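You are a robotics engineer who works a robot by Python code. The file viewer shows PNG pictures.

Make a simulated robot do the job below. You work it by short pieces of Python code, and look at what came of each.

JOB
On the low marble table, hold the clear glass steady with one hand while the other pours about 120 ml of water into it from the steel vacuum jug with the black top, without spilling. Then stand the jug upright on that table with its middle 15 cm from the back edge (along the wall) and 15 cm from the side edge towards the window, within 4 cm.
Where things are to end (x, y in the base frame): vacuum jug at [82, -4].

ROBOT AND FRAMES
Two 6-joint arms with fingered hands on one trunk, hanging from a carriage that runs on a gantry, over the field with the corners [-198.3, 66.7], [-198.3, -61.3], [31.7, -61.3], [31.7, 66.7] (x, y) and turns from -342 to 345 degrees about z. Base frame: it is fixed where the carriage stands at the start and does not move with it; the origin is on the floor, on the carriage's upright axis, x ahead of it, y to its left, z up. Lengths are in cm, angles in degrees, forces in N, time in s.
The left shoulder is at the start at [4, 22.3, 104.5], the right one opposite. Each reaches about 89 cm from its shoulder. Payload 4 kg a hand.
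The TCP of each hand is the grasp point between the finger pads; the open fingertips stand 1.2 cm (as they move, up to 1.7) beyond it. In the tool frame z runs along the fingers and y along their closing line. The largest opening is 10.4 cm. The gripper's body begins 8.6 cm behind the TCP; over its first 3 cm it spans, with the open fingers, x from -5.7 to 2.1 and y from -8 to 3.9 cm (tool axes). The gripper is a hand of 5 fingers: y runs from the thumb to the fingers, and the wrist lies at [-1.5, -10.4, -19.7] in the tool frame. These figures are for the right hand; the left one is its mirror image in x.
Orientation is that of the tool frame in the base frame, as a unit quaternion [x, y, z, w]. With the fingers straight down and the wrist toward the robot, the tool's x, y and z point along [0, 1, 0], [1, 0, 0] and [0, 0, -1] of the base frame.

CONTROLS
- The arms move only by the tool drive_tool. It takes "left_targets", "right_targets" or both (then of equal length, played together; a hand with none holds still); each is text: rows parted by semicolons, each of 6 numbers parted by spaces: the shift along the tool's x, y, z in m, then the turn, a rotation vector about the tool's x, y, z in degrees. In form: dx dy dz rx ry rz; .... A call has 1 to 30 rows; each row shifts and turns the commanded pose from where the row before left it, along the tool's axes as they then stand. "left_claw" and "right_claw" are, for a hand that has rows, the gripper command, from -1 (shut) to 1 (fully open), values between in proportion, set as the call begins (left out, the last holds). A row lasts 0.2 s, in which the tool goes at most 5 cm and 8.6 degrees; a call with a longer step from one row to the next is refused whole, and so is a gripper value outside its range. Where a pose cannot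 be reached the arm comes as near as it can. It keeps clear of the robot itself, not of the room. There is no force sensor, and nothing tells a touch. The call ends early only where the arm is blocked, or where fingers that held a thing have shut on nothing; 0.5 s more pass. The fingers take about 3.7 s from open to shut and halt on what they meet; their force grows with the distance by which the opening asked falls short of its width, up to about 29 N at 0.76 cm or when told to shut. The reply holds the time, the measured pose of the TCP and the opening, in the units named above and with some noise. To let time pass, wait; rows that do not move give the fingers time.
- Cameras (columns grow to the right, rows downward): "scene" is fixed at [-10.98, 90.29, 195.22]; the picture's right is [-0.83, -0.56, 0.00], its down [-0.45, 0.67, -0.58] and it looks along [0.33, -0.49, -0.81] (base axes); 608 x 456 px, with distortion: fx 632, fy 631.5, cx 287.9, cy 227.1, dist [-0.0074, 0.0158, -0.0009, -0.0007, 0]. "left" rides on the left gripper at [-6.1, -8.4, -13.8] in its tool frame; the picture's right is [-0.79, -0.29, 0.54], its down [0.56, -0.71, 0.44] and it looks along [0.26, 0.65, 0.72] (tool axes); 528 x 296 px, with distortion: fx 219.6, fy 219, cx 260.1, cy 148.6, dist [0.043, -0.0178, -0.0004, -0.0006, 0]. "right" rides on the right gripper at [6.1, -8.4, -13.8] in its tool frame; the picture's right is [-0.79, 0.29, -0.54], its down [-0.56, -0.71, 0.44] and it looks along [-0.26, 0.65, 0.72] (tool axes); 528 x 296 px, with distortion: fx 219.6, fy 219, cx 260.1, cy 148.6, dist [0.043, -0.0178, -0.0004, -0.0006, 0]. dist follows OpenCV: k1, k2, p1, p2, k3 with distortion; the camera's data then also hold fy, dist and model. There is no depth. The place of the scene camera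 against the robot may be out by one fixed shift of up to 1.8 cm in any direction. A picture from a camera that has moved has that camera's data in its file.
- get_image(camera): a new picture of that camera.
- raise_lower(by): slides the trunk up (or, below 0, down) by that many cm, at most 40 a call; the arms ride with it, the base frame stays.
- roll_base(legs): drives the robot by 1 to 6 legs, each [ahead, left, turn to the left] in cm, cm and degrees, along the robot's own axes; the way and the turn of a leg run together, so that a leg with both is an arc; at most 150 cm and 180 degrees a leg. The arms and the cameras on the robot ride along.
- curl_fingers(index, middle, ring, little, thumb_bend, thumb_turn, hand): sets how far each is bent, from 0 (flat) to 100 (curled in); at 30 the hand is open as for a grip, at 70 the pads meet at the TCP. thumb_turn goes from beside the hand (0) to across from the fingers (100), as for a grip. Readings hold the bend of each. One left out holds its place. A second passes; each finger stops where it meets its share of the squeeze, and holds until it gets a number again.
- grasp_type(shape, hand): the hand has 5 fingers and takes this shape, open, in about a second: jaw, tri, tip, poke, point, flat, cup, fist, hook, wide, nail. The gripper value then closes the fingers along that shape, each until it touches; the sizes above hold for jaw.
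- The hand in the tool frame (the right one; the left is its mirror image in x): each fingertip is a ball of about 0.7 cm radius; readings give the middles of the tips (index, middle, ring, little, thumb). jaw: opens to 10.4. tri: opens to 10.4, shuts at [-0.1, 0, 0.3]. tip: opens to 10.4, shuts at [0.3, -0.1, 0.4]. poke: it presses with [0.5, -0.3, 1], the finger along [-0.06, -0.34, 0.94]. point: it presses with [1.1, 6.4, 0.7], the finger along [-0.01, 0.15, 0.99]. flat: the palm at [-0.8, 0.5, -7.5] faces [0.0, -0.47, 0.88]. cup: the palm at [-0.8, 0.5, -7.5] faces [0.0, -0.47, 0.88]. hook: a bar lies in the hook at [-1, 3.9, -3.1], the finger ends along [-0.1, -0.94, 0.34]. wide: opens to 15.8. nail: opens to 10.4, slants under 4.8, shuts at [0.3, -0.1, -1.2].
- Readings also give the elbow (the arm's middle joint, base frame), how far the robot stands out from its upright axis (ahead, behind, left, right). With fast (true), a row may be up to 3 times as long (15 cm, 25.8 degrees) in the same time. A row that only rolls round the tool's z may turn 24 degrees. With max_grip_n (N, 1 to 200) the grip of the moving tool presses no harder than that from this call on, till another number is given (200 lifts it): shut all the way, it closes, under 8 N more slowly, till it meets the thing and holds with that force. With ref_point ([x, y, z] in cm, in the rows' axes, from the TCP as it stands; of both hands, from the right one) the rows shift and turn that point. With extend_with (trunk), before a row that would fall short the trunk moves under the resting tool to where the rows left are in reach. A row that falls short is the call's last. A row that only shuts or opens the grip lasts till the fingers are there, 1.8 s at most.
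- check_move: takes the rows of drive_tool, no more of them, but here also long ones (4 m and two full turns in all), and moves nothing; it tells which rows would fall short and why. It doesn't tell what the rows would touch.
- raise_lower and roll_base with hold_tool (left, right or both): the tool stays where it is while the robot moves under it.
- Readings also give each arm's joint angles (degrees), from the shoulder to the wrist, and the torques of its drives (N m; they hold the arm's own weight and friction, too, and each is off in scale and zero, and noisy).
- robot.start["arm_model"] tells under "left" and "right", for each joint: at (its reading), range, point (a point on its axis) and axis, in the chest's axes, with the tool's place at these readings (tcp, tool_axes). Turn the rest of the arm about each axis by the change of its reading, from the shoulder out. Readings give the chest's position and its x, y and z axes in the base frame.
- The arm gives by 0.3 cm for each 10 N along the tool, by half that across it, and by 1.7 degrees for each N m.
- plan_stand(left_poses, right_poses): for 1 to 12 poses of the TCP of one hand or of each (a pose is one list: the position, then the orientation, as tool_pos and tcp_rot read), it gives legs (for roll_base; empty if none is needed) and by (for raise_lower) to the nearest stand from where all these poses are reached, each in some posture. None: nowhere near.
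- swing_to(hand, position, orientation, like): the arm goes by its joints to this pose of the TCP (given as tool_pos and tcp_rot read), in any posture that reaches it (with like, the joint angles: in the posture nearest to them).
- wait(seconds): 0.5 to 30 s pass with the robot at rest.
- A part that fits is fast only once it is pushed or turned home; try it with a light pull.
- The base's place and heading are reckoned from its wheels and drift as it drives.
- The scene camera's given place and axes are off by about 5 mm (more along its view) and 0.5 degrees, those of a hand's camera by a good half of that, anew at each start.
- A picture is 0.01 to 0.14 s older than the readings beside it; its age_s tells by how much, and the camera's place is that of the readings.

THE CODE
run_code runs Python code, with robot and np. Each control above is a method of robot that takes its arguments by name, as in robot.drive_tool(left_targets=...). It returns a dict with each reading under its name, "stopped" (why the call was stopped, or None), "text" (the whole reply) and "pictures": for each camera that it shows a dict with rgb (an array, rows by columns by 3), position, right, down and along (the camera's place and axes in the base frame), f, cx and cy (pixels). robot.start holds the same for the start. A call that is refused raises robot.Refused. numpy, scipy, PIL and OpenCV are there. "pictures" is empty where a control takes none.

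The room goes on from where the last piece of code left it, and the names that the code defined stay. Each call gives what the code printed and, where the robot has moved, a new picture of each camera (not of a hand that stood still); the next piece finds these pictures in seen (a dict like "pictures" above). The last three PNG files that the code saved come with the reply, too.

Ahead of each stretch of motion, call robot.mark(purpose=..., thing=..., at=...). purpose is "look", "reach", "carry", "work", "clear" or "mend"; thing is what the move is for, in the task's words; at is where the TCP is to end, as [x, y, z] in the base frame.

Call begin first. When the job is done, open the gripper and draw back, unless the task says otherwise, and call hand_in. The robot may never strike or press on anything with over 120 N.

Request:
begin()

```text
The code runs in /workdir/runs/start0.
t: 0.0
left_tool_pos: [55.38, 28.58, 78.74]
left_tcp_rot: [0.707, 0.707, -0.001, 0.0]
left_gripper_width: 10.37
left_shape: jaw
left_bend: [30.0, 30.0, 30.0, 30.0, 30.0, 98.0]
left_fingertips: [[-1.14, 5.8, 0.28], [1.05, 5.92, 0.44], [3.12, 5.91, 0.01], [5.53, 5.47, -1.77], [-0.04, -5.84, 0.14]]
left_joint angles: [29.2, 3.5, 0.0, 112.9, 3.6, -105.1, 1.5]
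left_joint torques: [13.93, 3.11, -1.21, 5.75, -0.51, 0.65, 0.01]
left_elbow: [23.48, 24.16, 76.0]
right_tool_pos: [51.56, -20.31, 84.08]
right_tcp_rot: [0.707, 0.707, 0.0, 0.0]
right_gripper_width: 10.37
right_shape: jaw
right_bend: [30.0, 30.0, 30.0, 30.0, 30.0, 98.0]
right_fingertips: [[1.05, 5.83, 0.33], [-0.97, 5.84, 0.37], [-3.05, 5.86, -0.01], [-5.5, 5.53, -1.87], [0.01, -5.89, 0.18]]
right_joint angles: [33.7, 15.2, 0.0, 119.4, -163.2, 114.9, -171.8]
right_joint torques: [15.78, 3.09, -0.3, 4.61, 0.34, -0.74, 0.02]
right_elbow: [24.89, -31.1, 78.55]
trunk travel left (down, up): [-21.8, 58.2]
robot x, y, heading: [0.26, 0.06, 0.1]
stands out: [62.9, 9.4, 34.8, 37.5]
chest position: [0.03, 0.01, 104.55]
chest axes: [[1.0, 0.0, 0.0], [0.0, 1.0, 0.0], [0.0, 0.0, 1.0]]
at 0 s; pictures: scene, right, left
```

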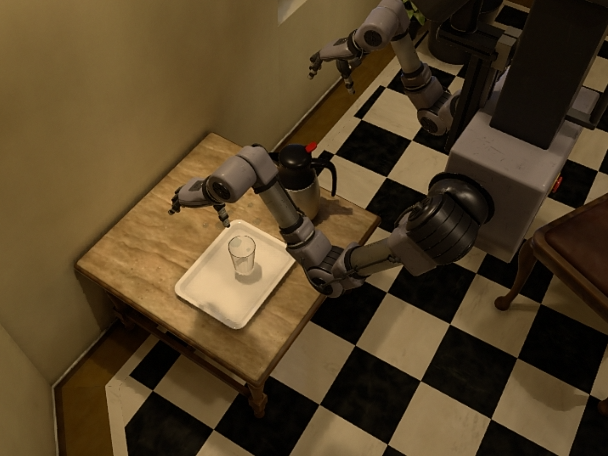

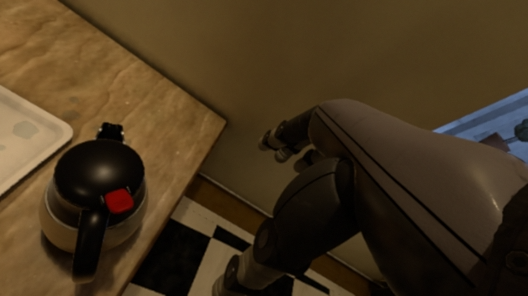

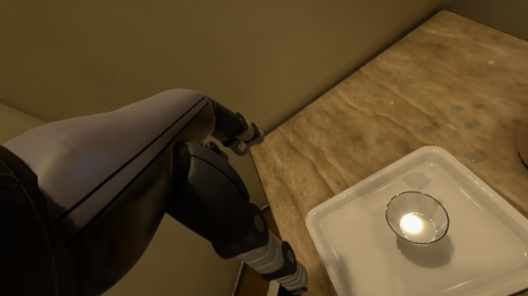

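```python
from PIL import Image
import json
s=robot.start
print(s.keys())
for k,v in s['pictures'].items():
    print(k,{a:(b if a!='rgb' else b.shape) for a,b in v.items()})
print(json.dumps(s['arm_model']))
def up(p,name,f=3,box=None,gain=1.0):
    a=p['rgb'].astype(float)/255
    a=(np.clip(a**(1/gain),0,1)*255).astype(np.uint8)
    im=Image.fromarray(a)
    if box: im=im.crop(box)
    im=im.resize((int(im.width*f),int(im.height*f)),Image.BICUBIC)
    im.save(name)
up(s['pictures']['scene'],'a.png',4,(60,100,400,400),1.4)
up(s['pictures']['right'],'b.png',5,(0,80,260,296),1.6)
up(s['pictures']['left'],'c.png',3,None,1.4)
```

```text
dict_keys(['stopped', 'text', 't', 'left_tool_pos', 'left_tcp_rot', 'left_gripper_width', 'left_shape', 'left_bend', 'left_fingertips', 'left_joint angles', 'left_joint torques', 'left_elbow', 'right_tool_pos', 'right_tcp_rot', 'right_gripper_width', 'right_shape', 'right_bend', 'right_fingertips', 'right_joint angles', 'right_joint torques', 'right_elbow', 'trunk travel left (down, up)', 'robot x, y, heading', 'stands out', 'chest position', 'chest axes', 'pictures', 'arm_model'])
scene {'position': array([-10.98,  90.29, 195.22]), 'right': array([-0.8308, -0.5565,  0.    ]), 'down': array([-0.4515,  0.674 , -0.5847]), 'along': array([ 0.3254, -0.4858, -0.8113]), 'f': 632.0, 'cx': 287.9, 'cy': 227.1, 'fy': 631.5, 'dist': array([-0.0074,  0.0158, -0.0009, -0.0007,  0.    ]), 'model': 'radial', 'age_s': 0.083, 'rgb': (456, 608, 3)}
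right {'position': array([ 43.21, -14.44,  97.94]), 'right': array([ 0.2885, -0.7892,  0.5421]), 'down': array([-0.7062, -0.5577, -0.4361]), 'along': array([ 0.6465, -0.257 , -0.7183]), 'f': 219.6, 'cx': 260.1, 'cy': 148.6, 'fy': 219.0, 'dist': array([ 0.043 , -0.0178, -0.0004, -0.0006,  0.    ]), 'model': 'radial', 'age_s': 0.073, 'rgb': (296, 528, 3)}
left {'position': array([46.98, 22.51, 92.56]), 'right': array([-0.2883, -0.7898, -0.5413]), 'down': array([-0.7061,  0.5573, -0.4369]), 'along': array([ 0.6467,  0.2562, -0.7183]), 'f': 219.6, 'cx': 260.1, 'cy': 148.6, 'fy': 219.0, 'dist': array([ 0.043 , -0.0178, -0.0004, -0.0006,  0.    ]), 'model': 'radial', 'age_s': 0.083, 'rgb': (296, 528, 3)}
{"left": {"at": [29.2, 3.47, 0.0, 112.89, 3.61, -105.08, 1.49], "range": [[-66.0, 170.0], [-23.0, 147.0], [0.0, 0.0], [2.0, 144.0], [-164.0, 164.0], [-115.0, 115.0], [-172.0, 172.0]], "point": [[4.0, 15.24, 0.0], [4.0, 22.3, 0.0], [9.02, 22.92, -8.99], [23.4, 24.38, -28.51], [31.86, 24.32, -22.57], [44.9, 30.08, -5.93], [48.21, 30.07, -10.32]], "axis": [[0.0, -1.0, 0.0], [0.873, 0.0, 0.4878], [0.0, 0.0, 0.0], [0.0295, -0.9982, -0.0528], [-0.6149, 0.0235, -0.7883], [-0.0203, -0.9997, -0.014], [-0.6013, 0.001, 0.7991]], "slides": [false, false, false, false, false, false, false], "tcp": [55.33, 28.55, -25.66], "tool_axes": [[-0.0005, 1.0, -0.0016], [1.0, 0.0005, -0.0007], [-0.0007, -0.0016, -1.0]]}, "right": {"at": [33.65, 15.25, 0.0, 119.37, -163.16, 114.92, -171.82], "range": [[-66.0, 170.0], [-23.0, 147.0], [0.0, 0.0], [2.0, 144.0], [-164.0, 164.0], [-115.0, 115.0], [-172.0, 172.0]], "point": [[4.0, -15.23, 0.0], [4.0, -22.3, 0.0], [9.52, -25.01, -8.29], [24.91, -31.35, -25.96], [32.14, -30.77, -18.59], [41.16, -21.87, -0.71], [44.47, -21.86, -5.1]], "axis": [[0.0, -1.0, 0.0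], [-0.8324, 0.0, -0.5541], [0.0, 0.0, 0.0], [-0.1457, -0.9648, 0.2189], [0.4633, 0.129, 0.8768], [-0.1138, 0.9898, -0.0855], [0.6018, 0.0003, -0.7986]], "slides": [false, false, false, false, false, false, false], "tcp": [51.6, -20.36, -20.43], "tool_axes": [[-0.0002, 1.0, 0.0002], [1.0, 0.0002, 0.0], [0.0, 0.0002, -1.0]]}}
at 0 s; pictures: a.png, b.png, c.png
```

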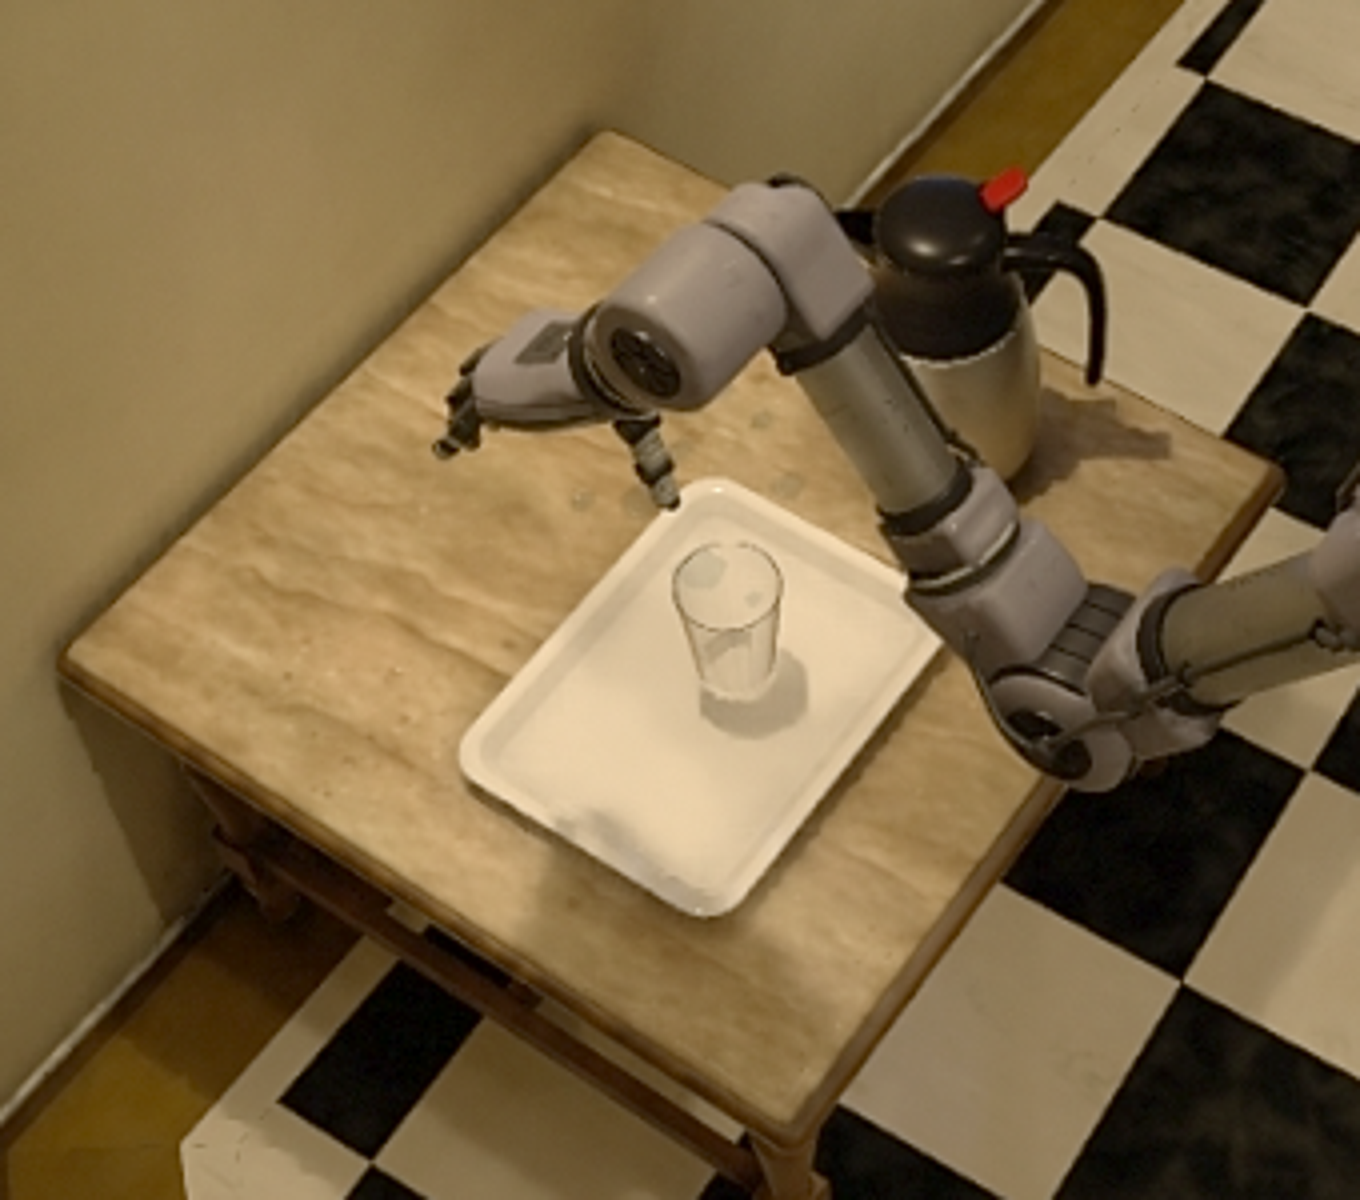

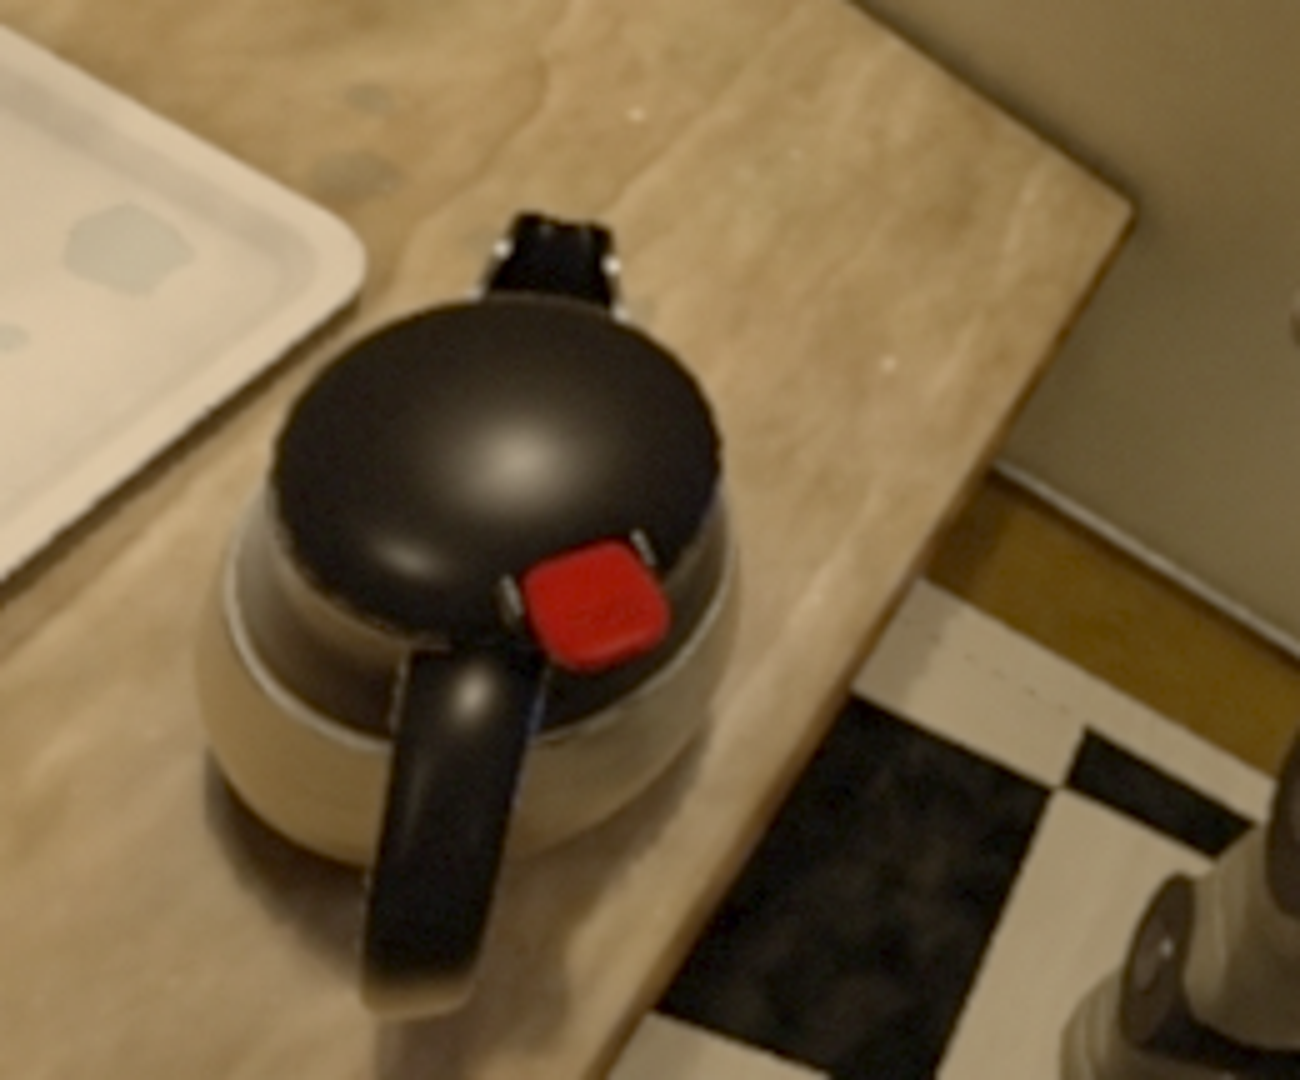

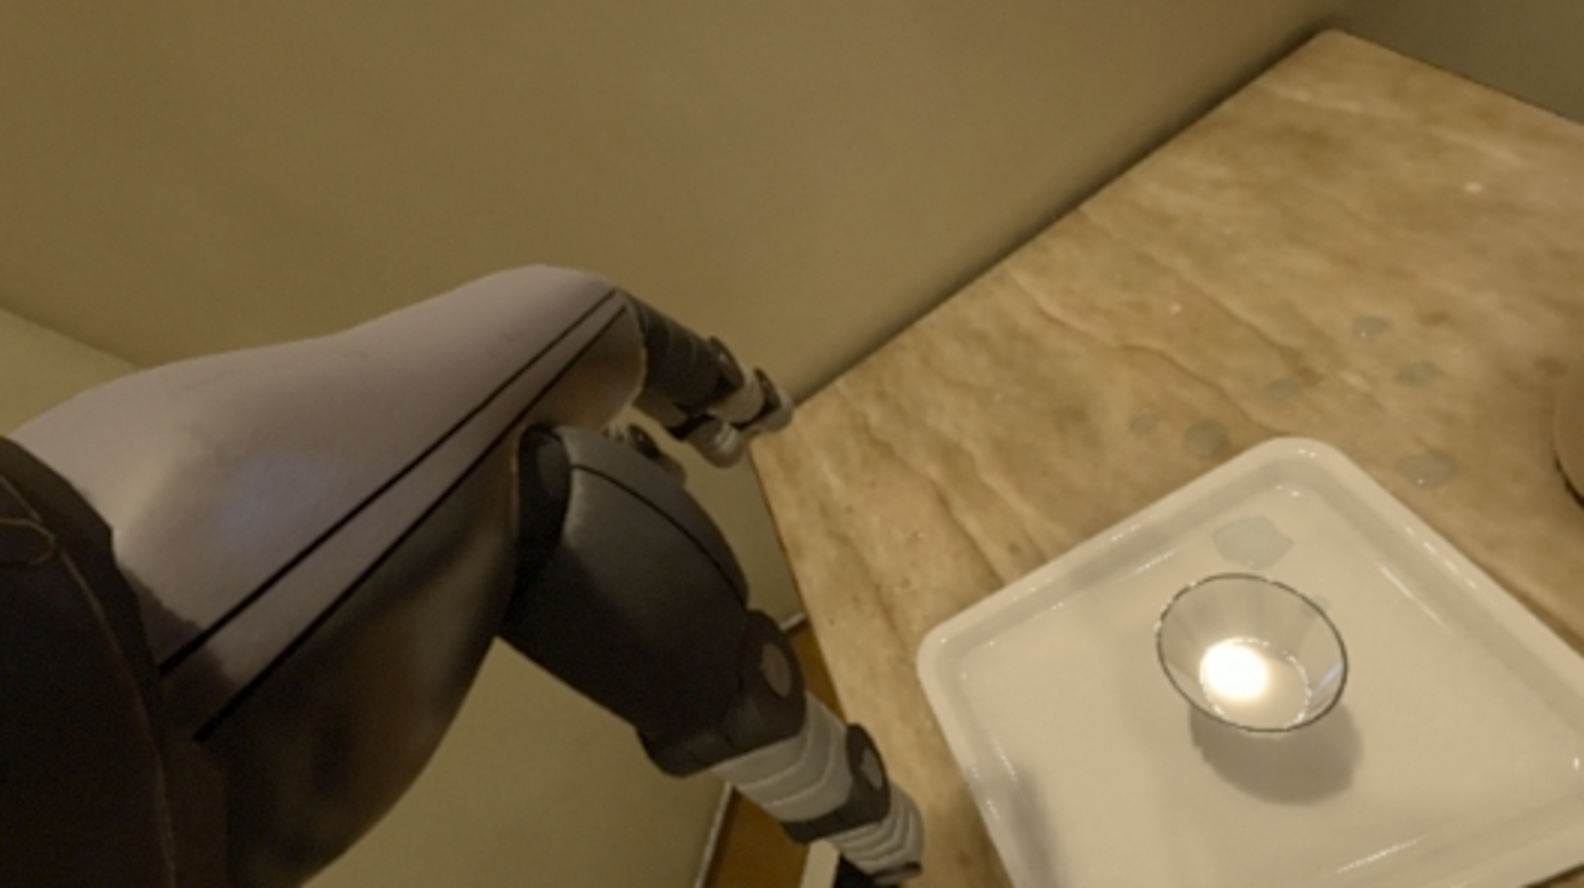

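```python
import cv2
from scipy.spatial.transform import Rotation as Rot
from scipy.optimize import least_squares
from PIL import ImageDraw
np.set_printoptions(precision=2,suppress=True)
def Kd(p):
    return np.array([[p['f'],0,p['cx']],[0,p['fy'],p['cy']],[0,0,1.]]),np.array(p['dist'],float)
def Rc(p): return np.array([p['right'],p['down'],p['along']],float)
def ray(p,uv):
    K,d=Kd(p)
    n=cv2.undistortPoints(np.array([[uv]],float),K,d)[0,0]
    v=Rc(p).T@np.array([n[0],n[1],1]);return np.array(p['position'],float),v/np.linalg.norm(v)
def proj(p,X):
    X=np.atleast_2d(np.array(X,float));K,d=Kd(p)
    c=(X-p['position'])@Rc(p).T
    return cv2.projectPoints(c,np.zeros(3),np.zeros(3),K,d)[0][:,0,:]
def onz(p,uv,z):
    o,v=ray(p,uv);return o+v*(z-o[2])/v[2]
def tri(*obs):
    A=np.zeros((3,3));b=np.zeros(3);rs=[ray(p,uv) for p,uv in obs]
    for o,v in rs:
        M=np.eye(3)-np.outer(v,v);A+=M;b+=M@o
    X=np.linalg.solve(A,b)
    return X,[round(float(np.linalg.norm(np.cross(X-o,v))),2) for o,v in rs]
S0,R0,L0=[s['pictures'][k] for k in('scene','right','left')]
sa=lambda x,y:(60+x/4-.5,100+y/4-.5)
rb=lambda x,y:(x/5-.5,80+y/5-.5)
lc=lambda x,y:(x/3-.5,y/3-.5)
print('back right corner',tri((S0,sa(605,128)),(R0,rb(1136,205)),(L0,lc(1332,28))))
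print('tray stain',tri((S0,sa(703,572)),(R0,rb(128,248)),(L0,lc(1252,540))))
print('tray stain',tri((R0,rb(128,248)),(L0,lc(1252,540))))
print('stain',tri((S0,sa(788,487)),(R0,rb(355,175)),(L0,lc(1425,468))))
print('stain',tri((R0,rb(355,175)),(L0,lc(1425,468))))
print('stain2',tri((R0,rb(370,98)),(L0,lc(1416,374))))
print('white',tri((R0,rb(636,114)),(L0,lc(1472,187))))
print('glass rim',tri((S0,sa(727,585)),(L0,lc(1252,653))))
print('glass bottom',tri((S0,sa(736,672)),(L0,lc(1255,684))))
print('red',tri((S0,sa(1005,188)),(R0,rb(597,603))))
print('handle tip',tri((S0,sa(1093,383)),(R0,rb(415,1010))))
print('lid',tri((S0,sa(938,222)),(R0,rb(497,455))))
```

```text
back right corner (array([ 94.15, -19.11,  42.84]), [0.74, 0.3, 0.69])
tray stain (array([60.95, 12.6 , 42.89]), [1.17, 0.24, 0.95])
tray stain (array([61.68, 12.96, 42.34]), [0.28, 0.28])
stain (array([59.77,  6.  , 50.52]), [3.78, 4.78, 1.01])
stain (array([61.18,  6.04, 52.21]), [2.86, 2.86])
stain2 (array([62.62,  5.37, 56.94]), [1.89, 1.89])
white (array([67.1 , -1.12, 59.27]), [1.12, 1.12])
glass rim (array([53.48, 18.11, 53.7 ]), [0.78, 0.78])
glass bottom (array([54.02, 17.79, 41.71]), [0.95, 0.95])
red (array([ 50.37, -11.69,  68.29]), [0.5, 0.5])
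handle tip (array([ 42.97, -13.39,  50.1 ]), [0.3, 0.3])
lid (array([52.86, -7.6 , 66.96]), [0.27, 0.27])
at 0 s; pictures: none, as the robot has not moved
```

```python
def grab(cam,n=8):
    ps=[]
    for i in range(n):
        r=robot.get_image(camera=cam)
        ps.append(r['pictures'][cam])
    p=dict(ps[-1]);p['rgb']=np.mean([q['rgb'].astype(float) for q in ps],0)
    for k in('position','right','down','along'): p[k]=np.mean([q[k] for q in ps],0)
    return p
S0=grab('scene',12);R0=grab('right',12);L0=grab('left',12)
print(R0['position'],L0['position'],robot.get_image(camera='scene')['text'])
def up(p,name,f=3,box=None,gain=1.0,pts=None,lines=None):
    a=p['rgb'].astype(np.float32)/255
    a=np.clip(a,0,1)**(1/gain)
    if box is None: box=(0,0,a.shape[1],a.shape[0])
    a=a[box[1]:box[3],box[0]:box[2]]
    a=cv2.resize(a,None,fx=f,fy=f,interpolation=cv2.INTER_CUBIC)
    im=Image.fromarray((np.clip(a,0,1)*255).astype(np.uint8))
    d=ImageDraw.Draw(im)
    T=lambda X:(proj(p,X)+.5-np.array(box[:2]))*f
    if pts is not None:
        for u in T(pts): d.ellipse([u[0]-3,u[1]-3,u[0]+3,u[1]+3],outline=(0,255,0))
    if lines is not None:
        for l in lines: d.line([tuple(u) for u in T(l)],fill=(0,255,255),width=1)
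    im.save(name)
up(S0,'a.png',12,(255,130,355,230),1.9)
up(R0,'b.png',7,(20,110,170,296),2.3)
up(S0,'c.png',10,(290,25,390,115),1.6)
```

```text
[ 43.21 -14.44  97.94] [46.98 22.51 92.56] taken
at 0 s; pictures: a.png, b.png, c.png
```

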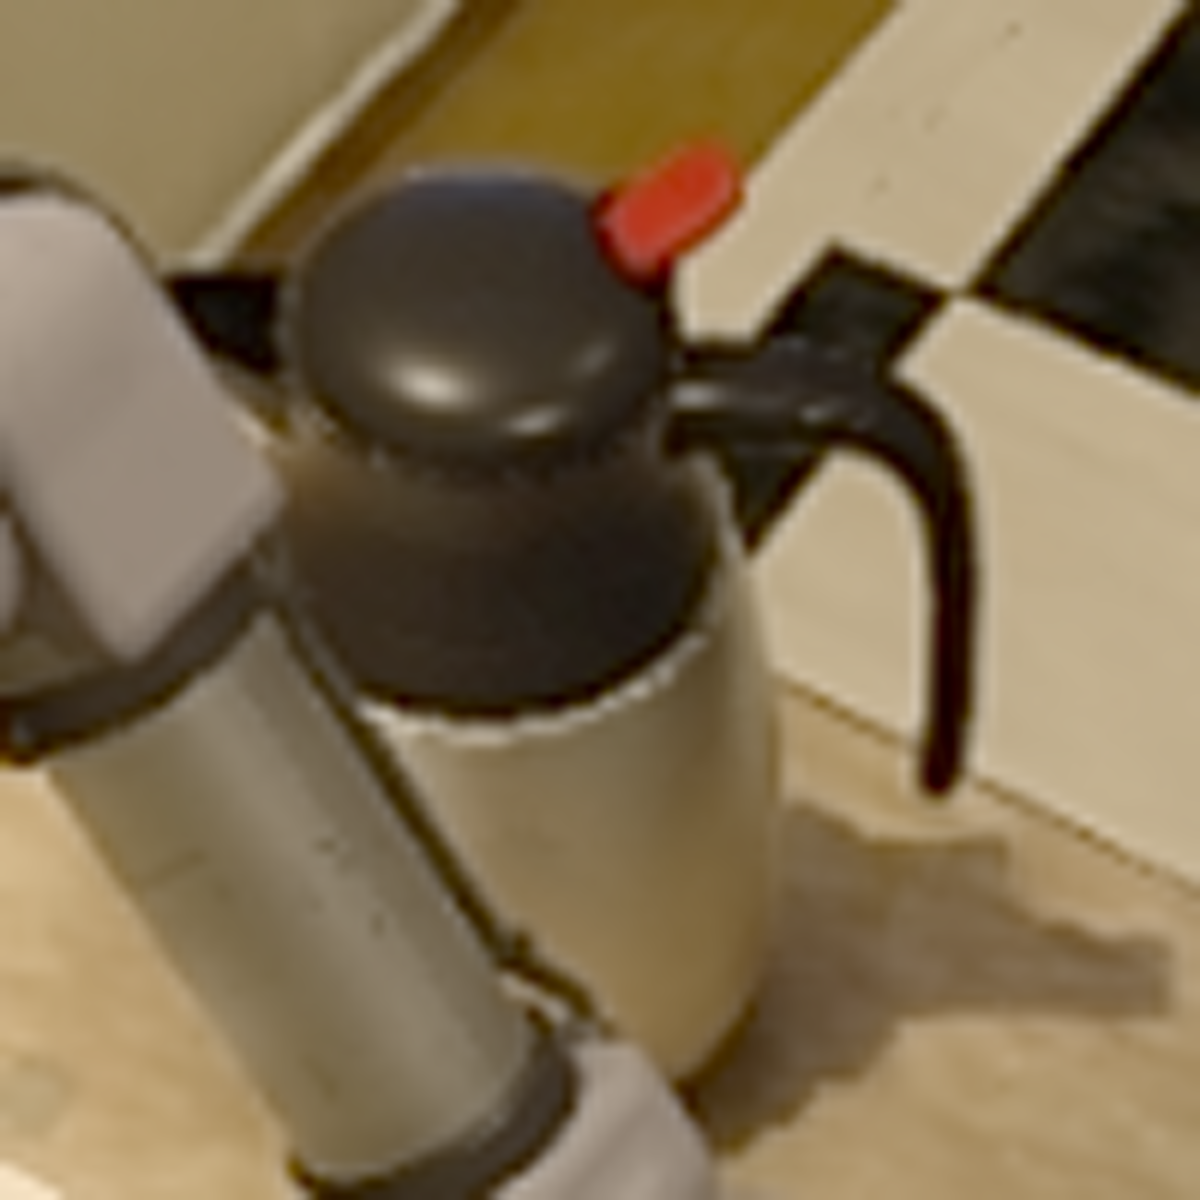

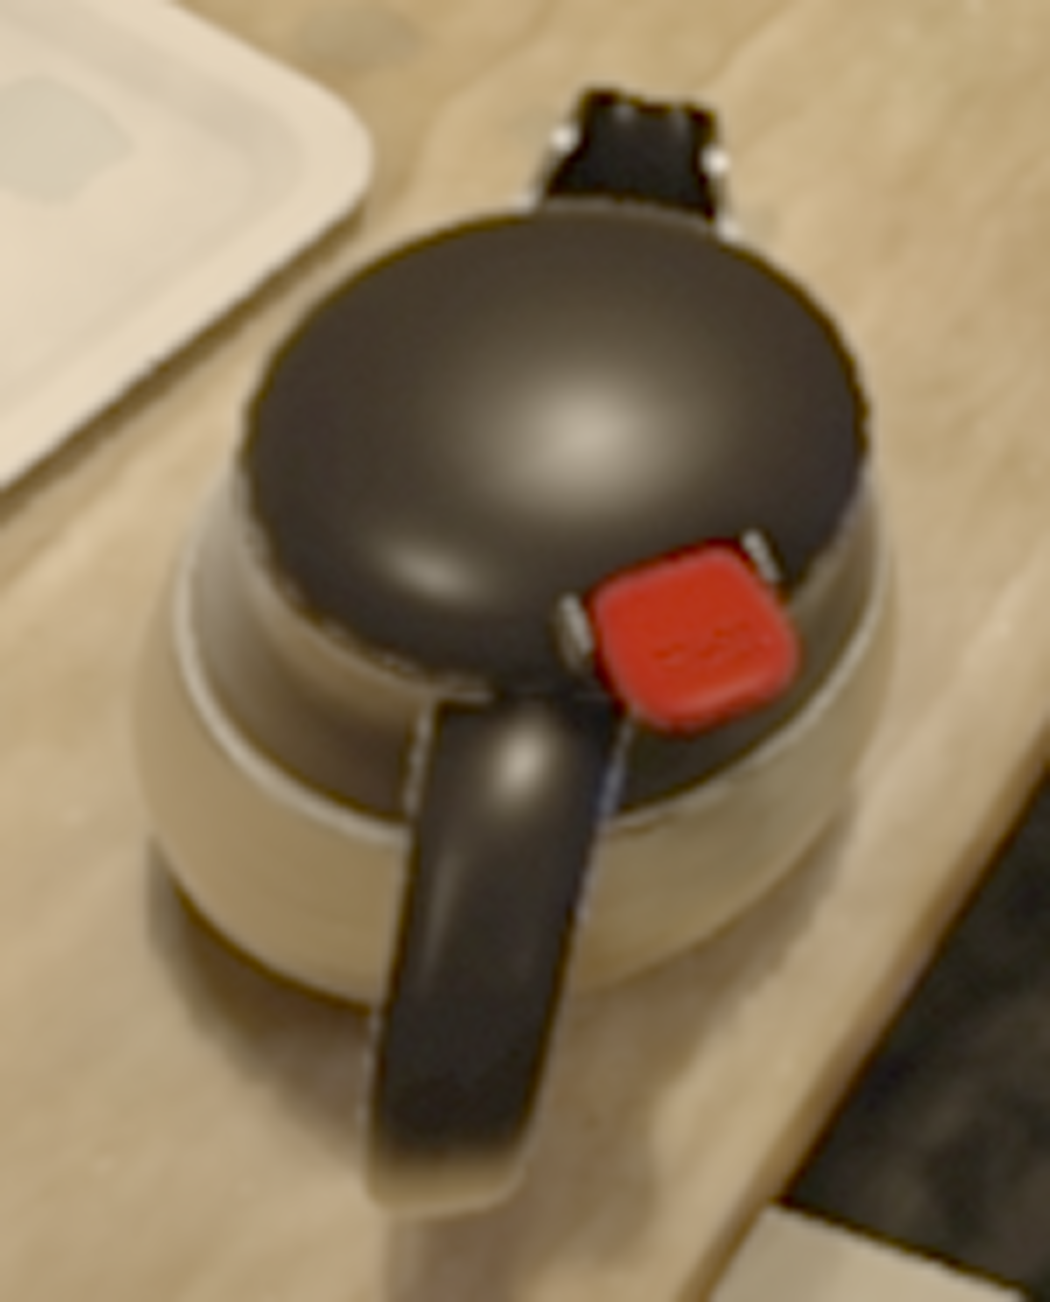

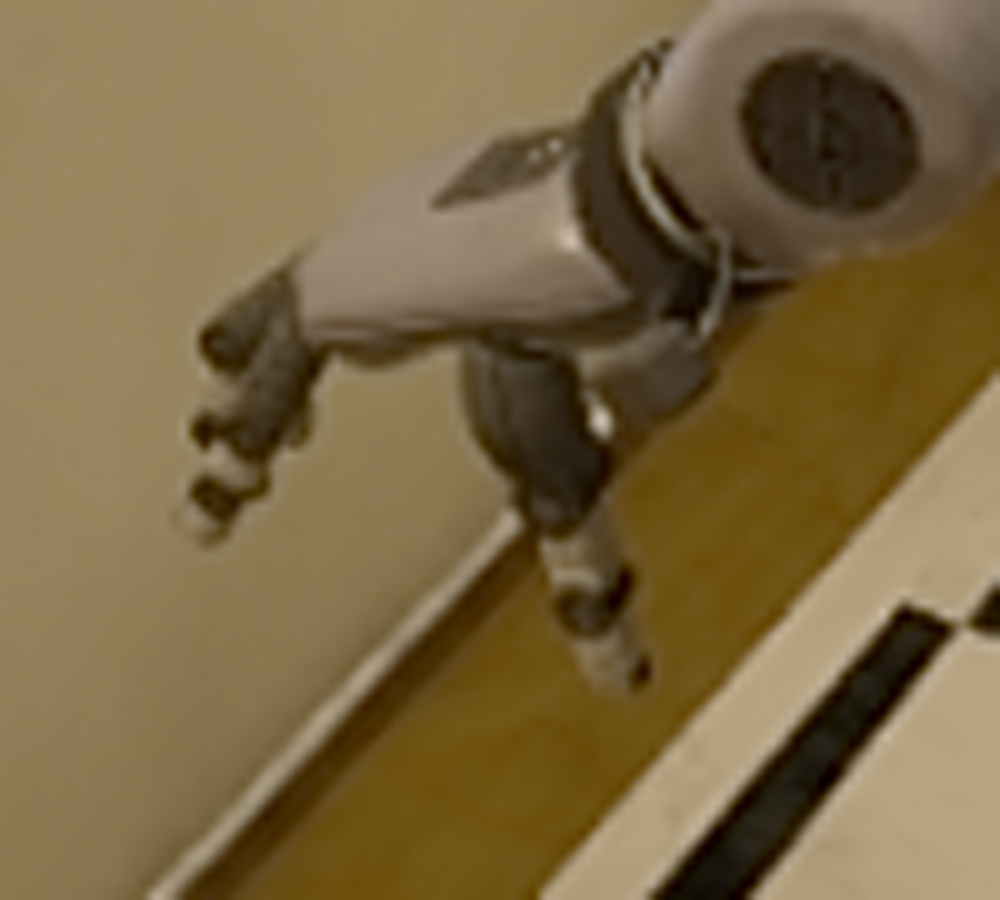

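```python
def pose(r,h): return np.array(r[h+'_tool_pos'],float),Rot.from_quat(r[h+'_tcp_rot'])
def tips(r,h):
    p,R=pose(r,h);return p+R.apply(np.array(r[h+'_fingertips']))
up(S0,'a.png',10,(290,25,390,115),1.6,pts=tips(s,'right'))
up(S0,'b.png',10,(160,170,270,290),1.3,pts=tips(s,'left'))
up(R0,'c.png',6,(110,90,330,296),2.0,pts=tips(s,'right'))
```

```text
at 0 s; pictures: a.png, b.png, c.png
```

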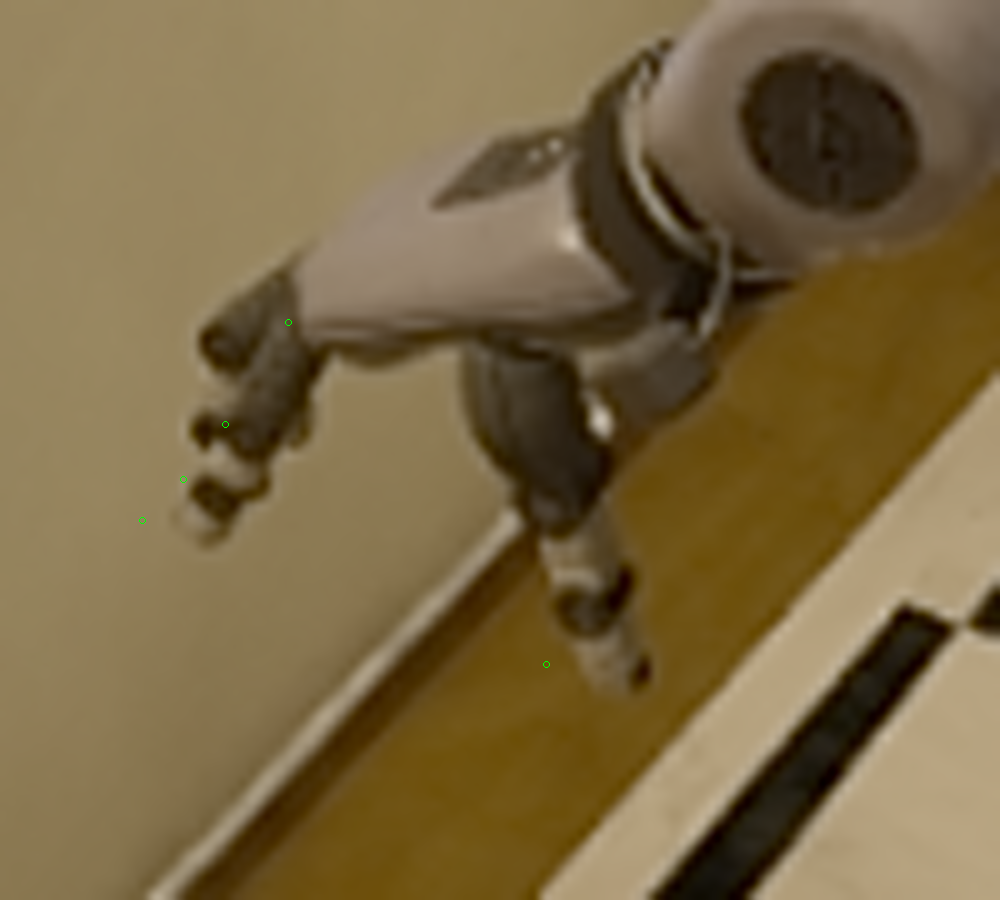

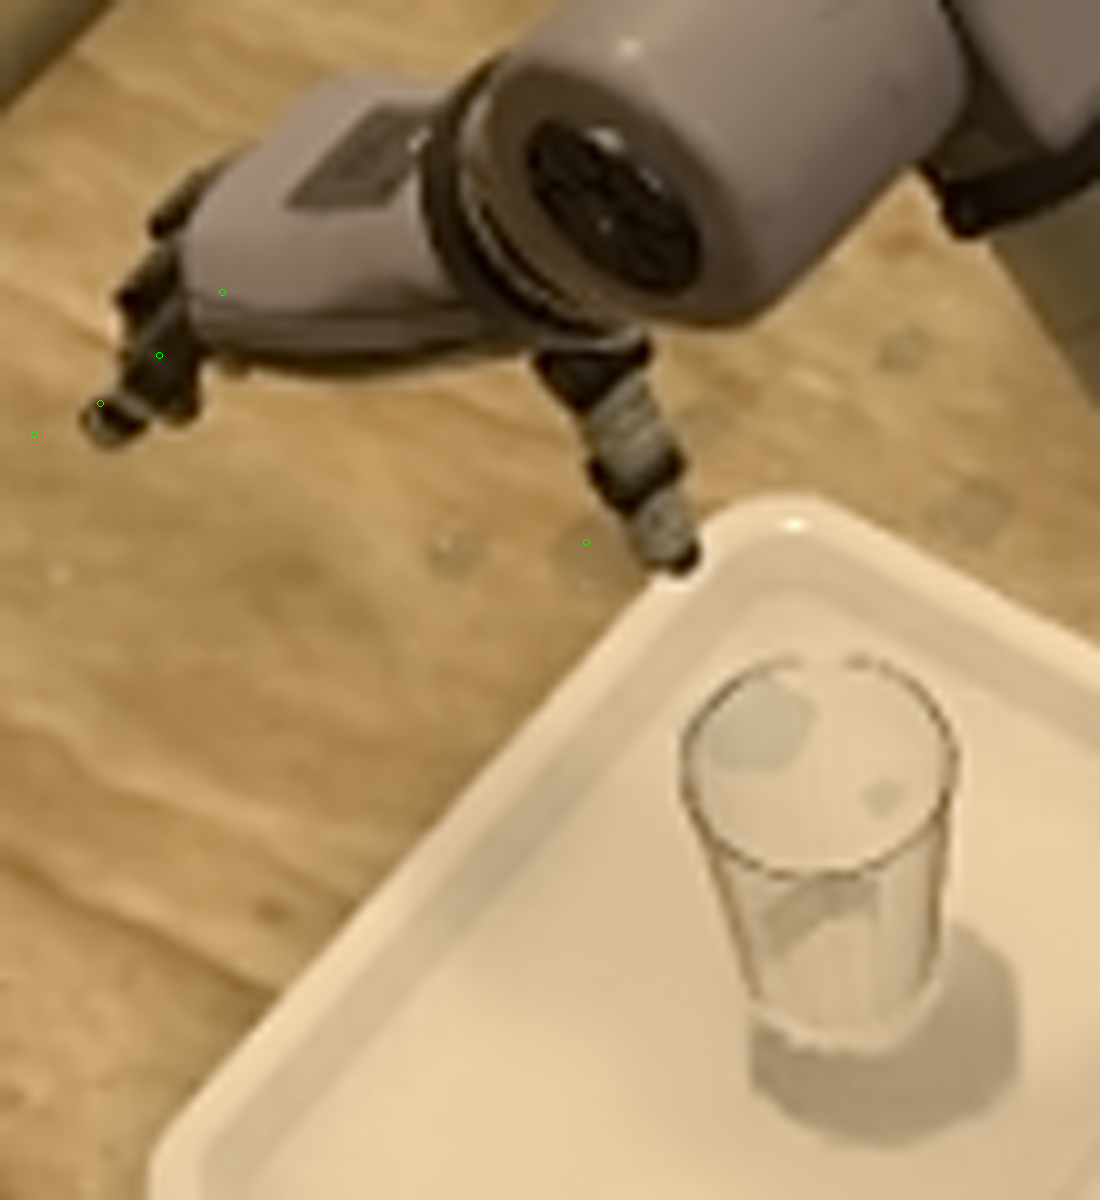

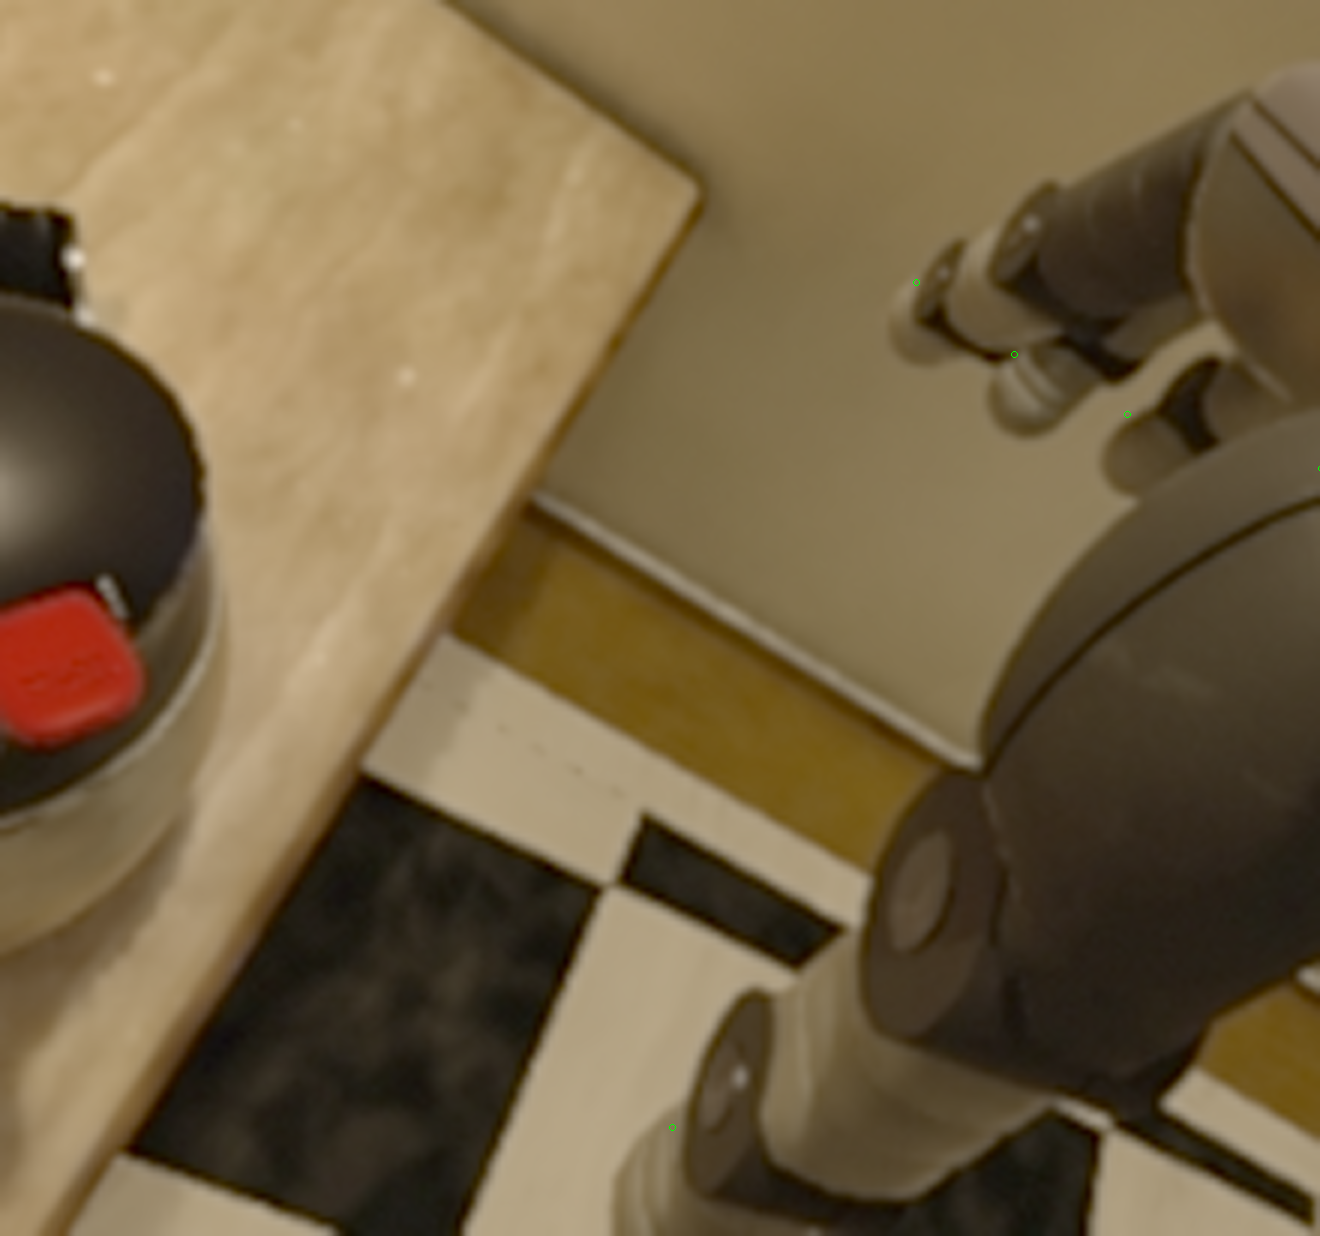

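```python
up(L0,'a.png',6,(190,90,400,296),2.0,pts=tips(s,'left'))
up(L0,'b.png',6,(340,0,528,260),1.3)
up(R0,'c.png',6,(0,0,200,200),1.5)
```

```text
at 0 s; pictures: a.png, b.png, c.png
```

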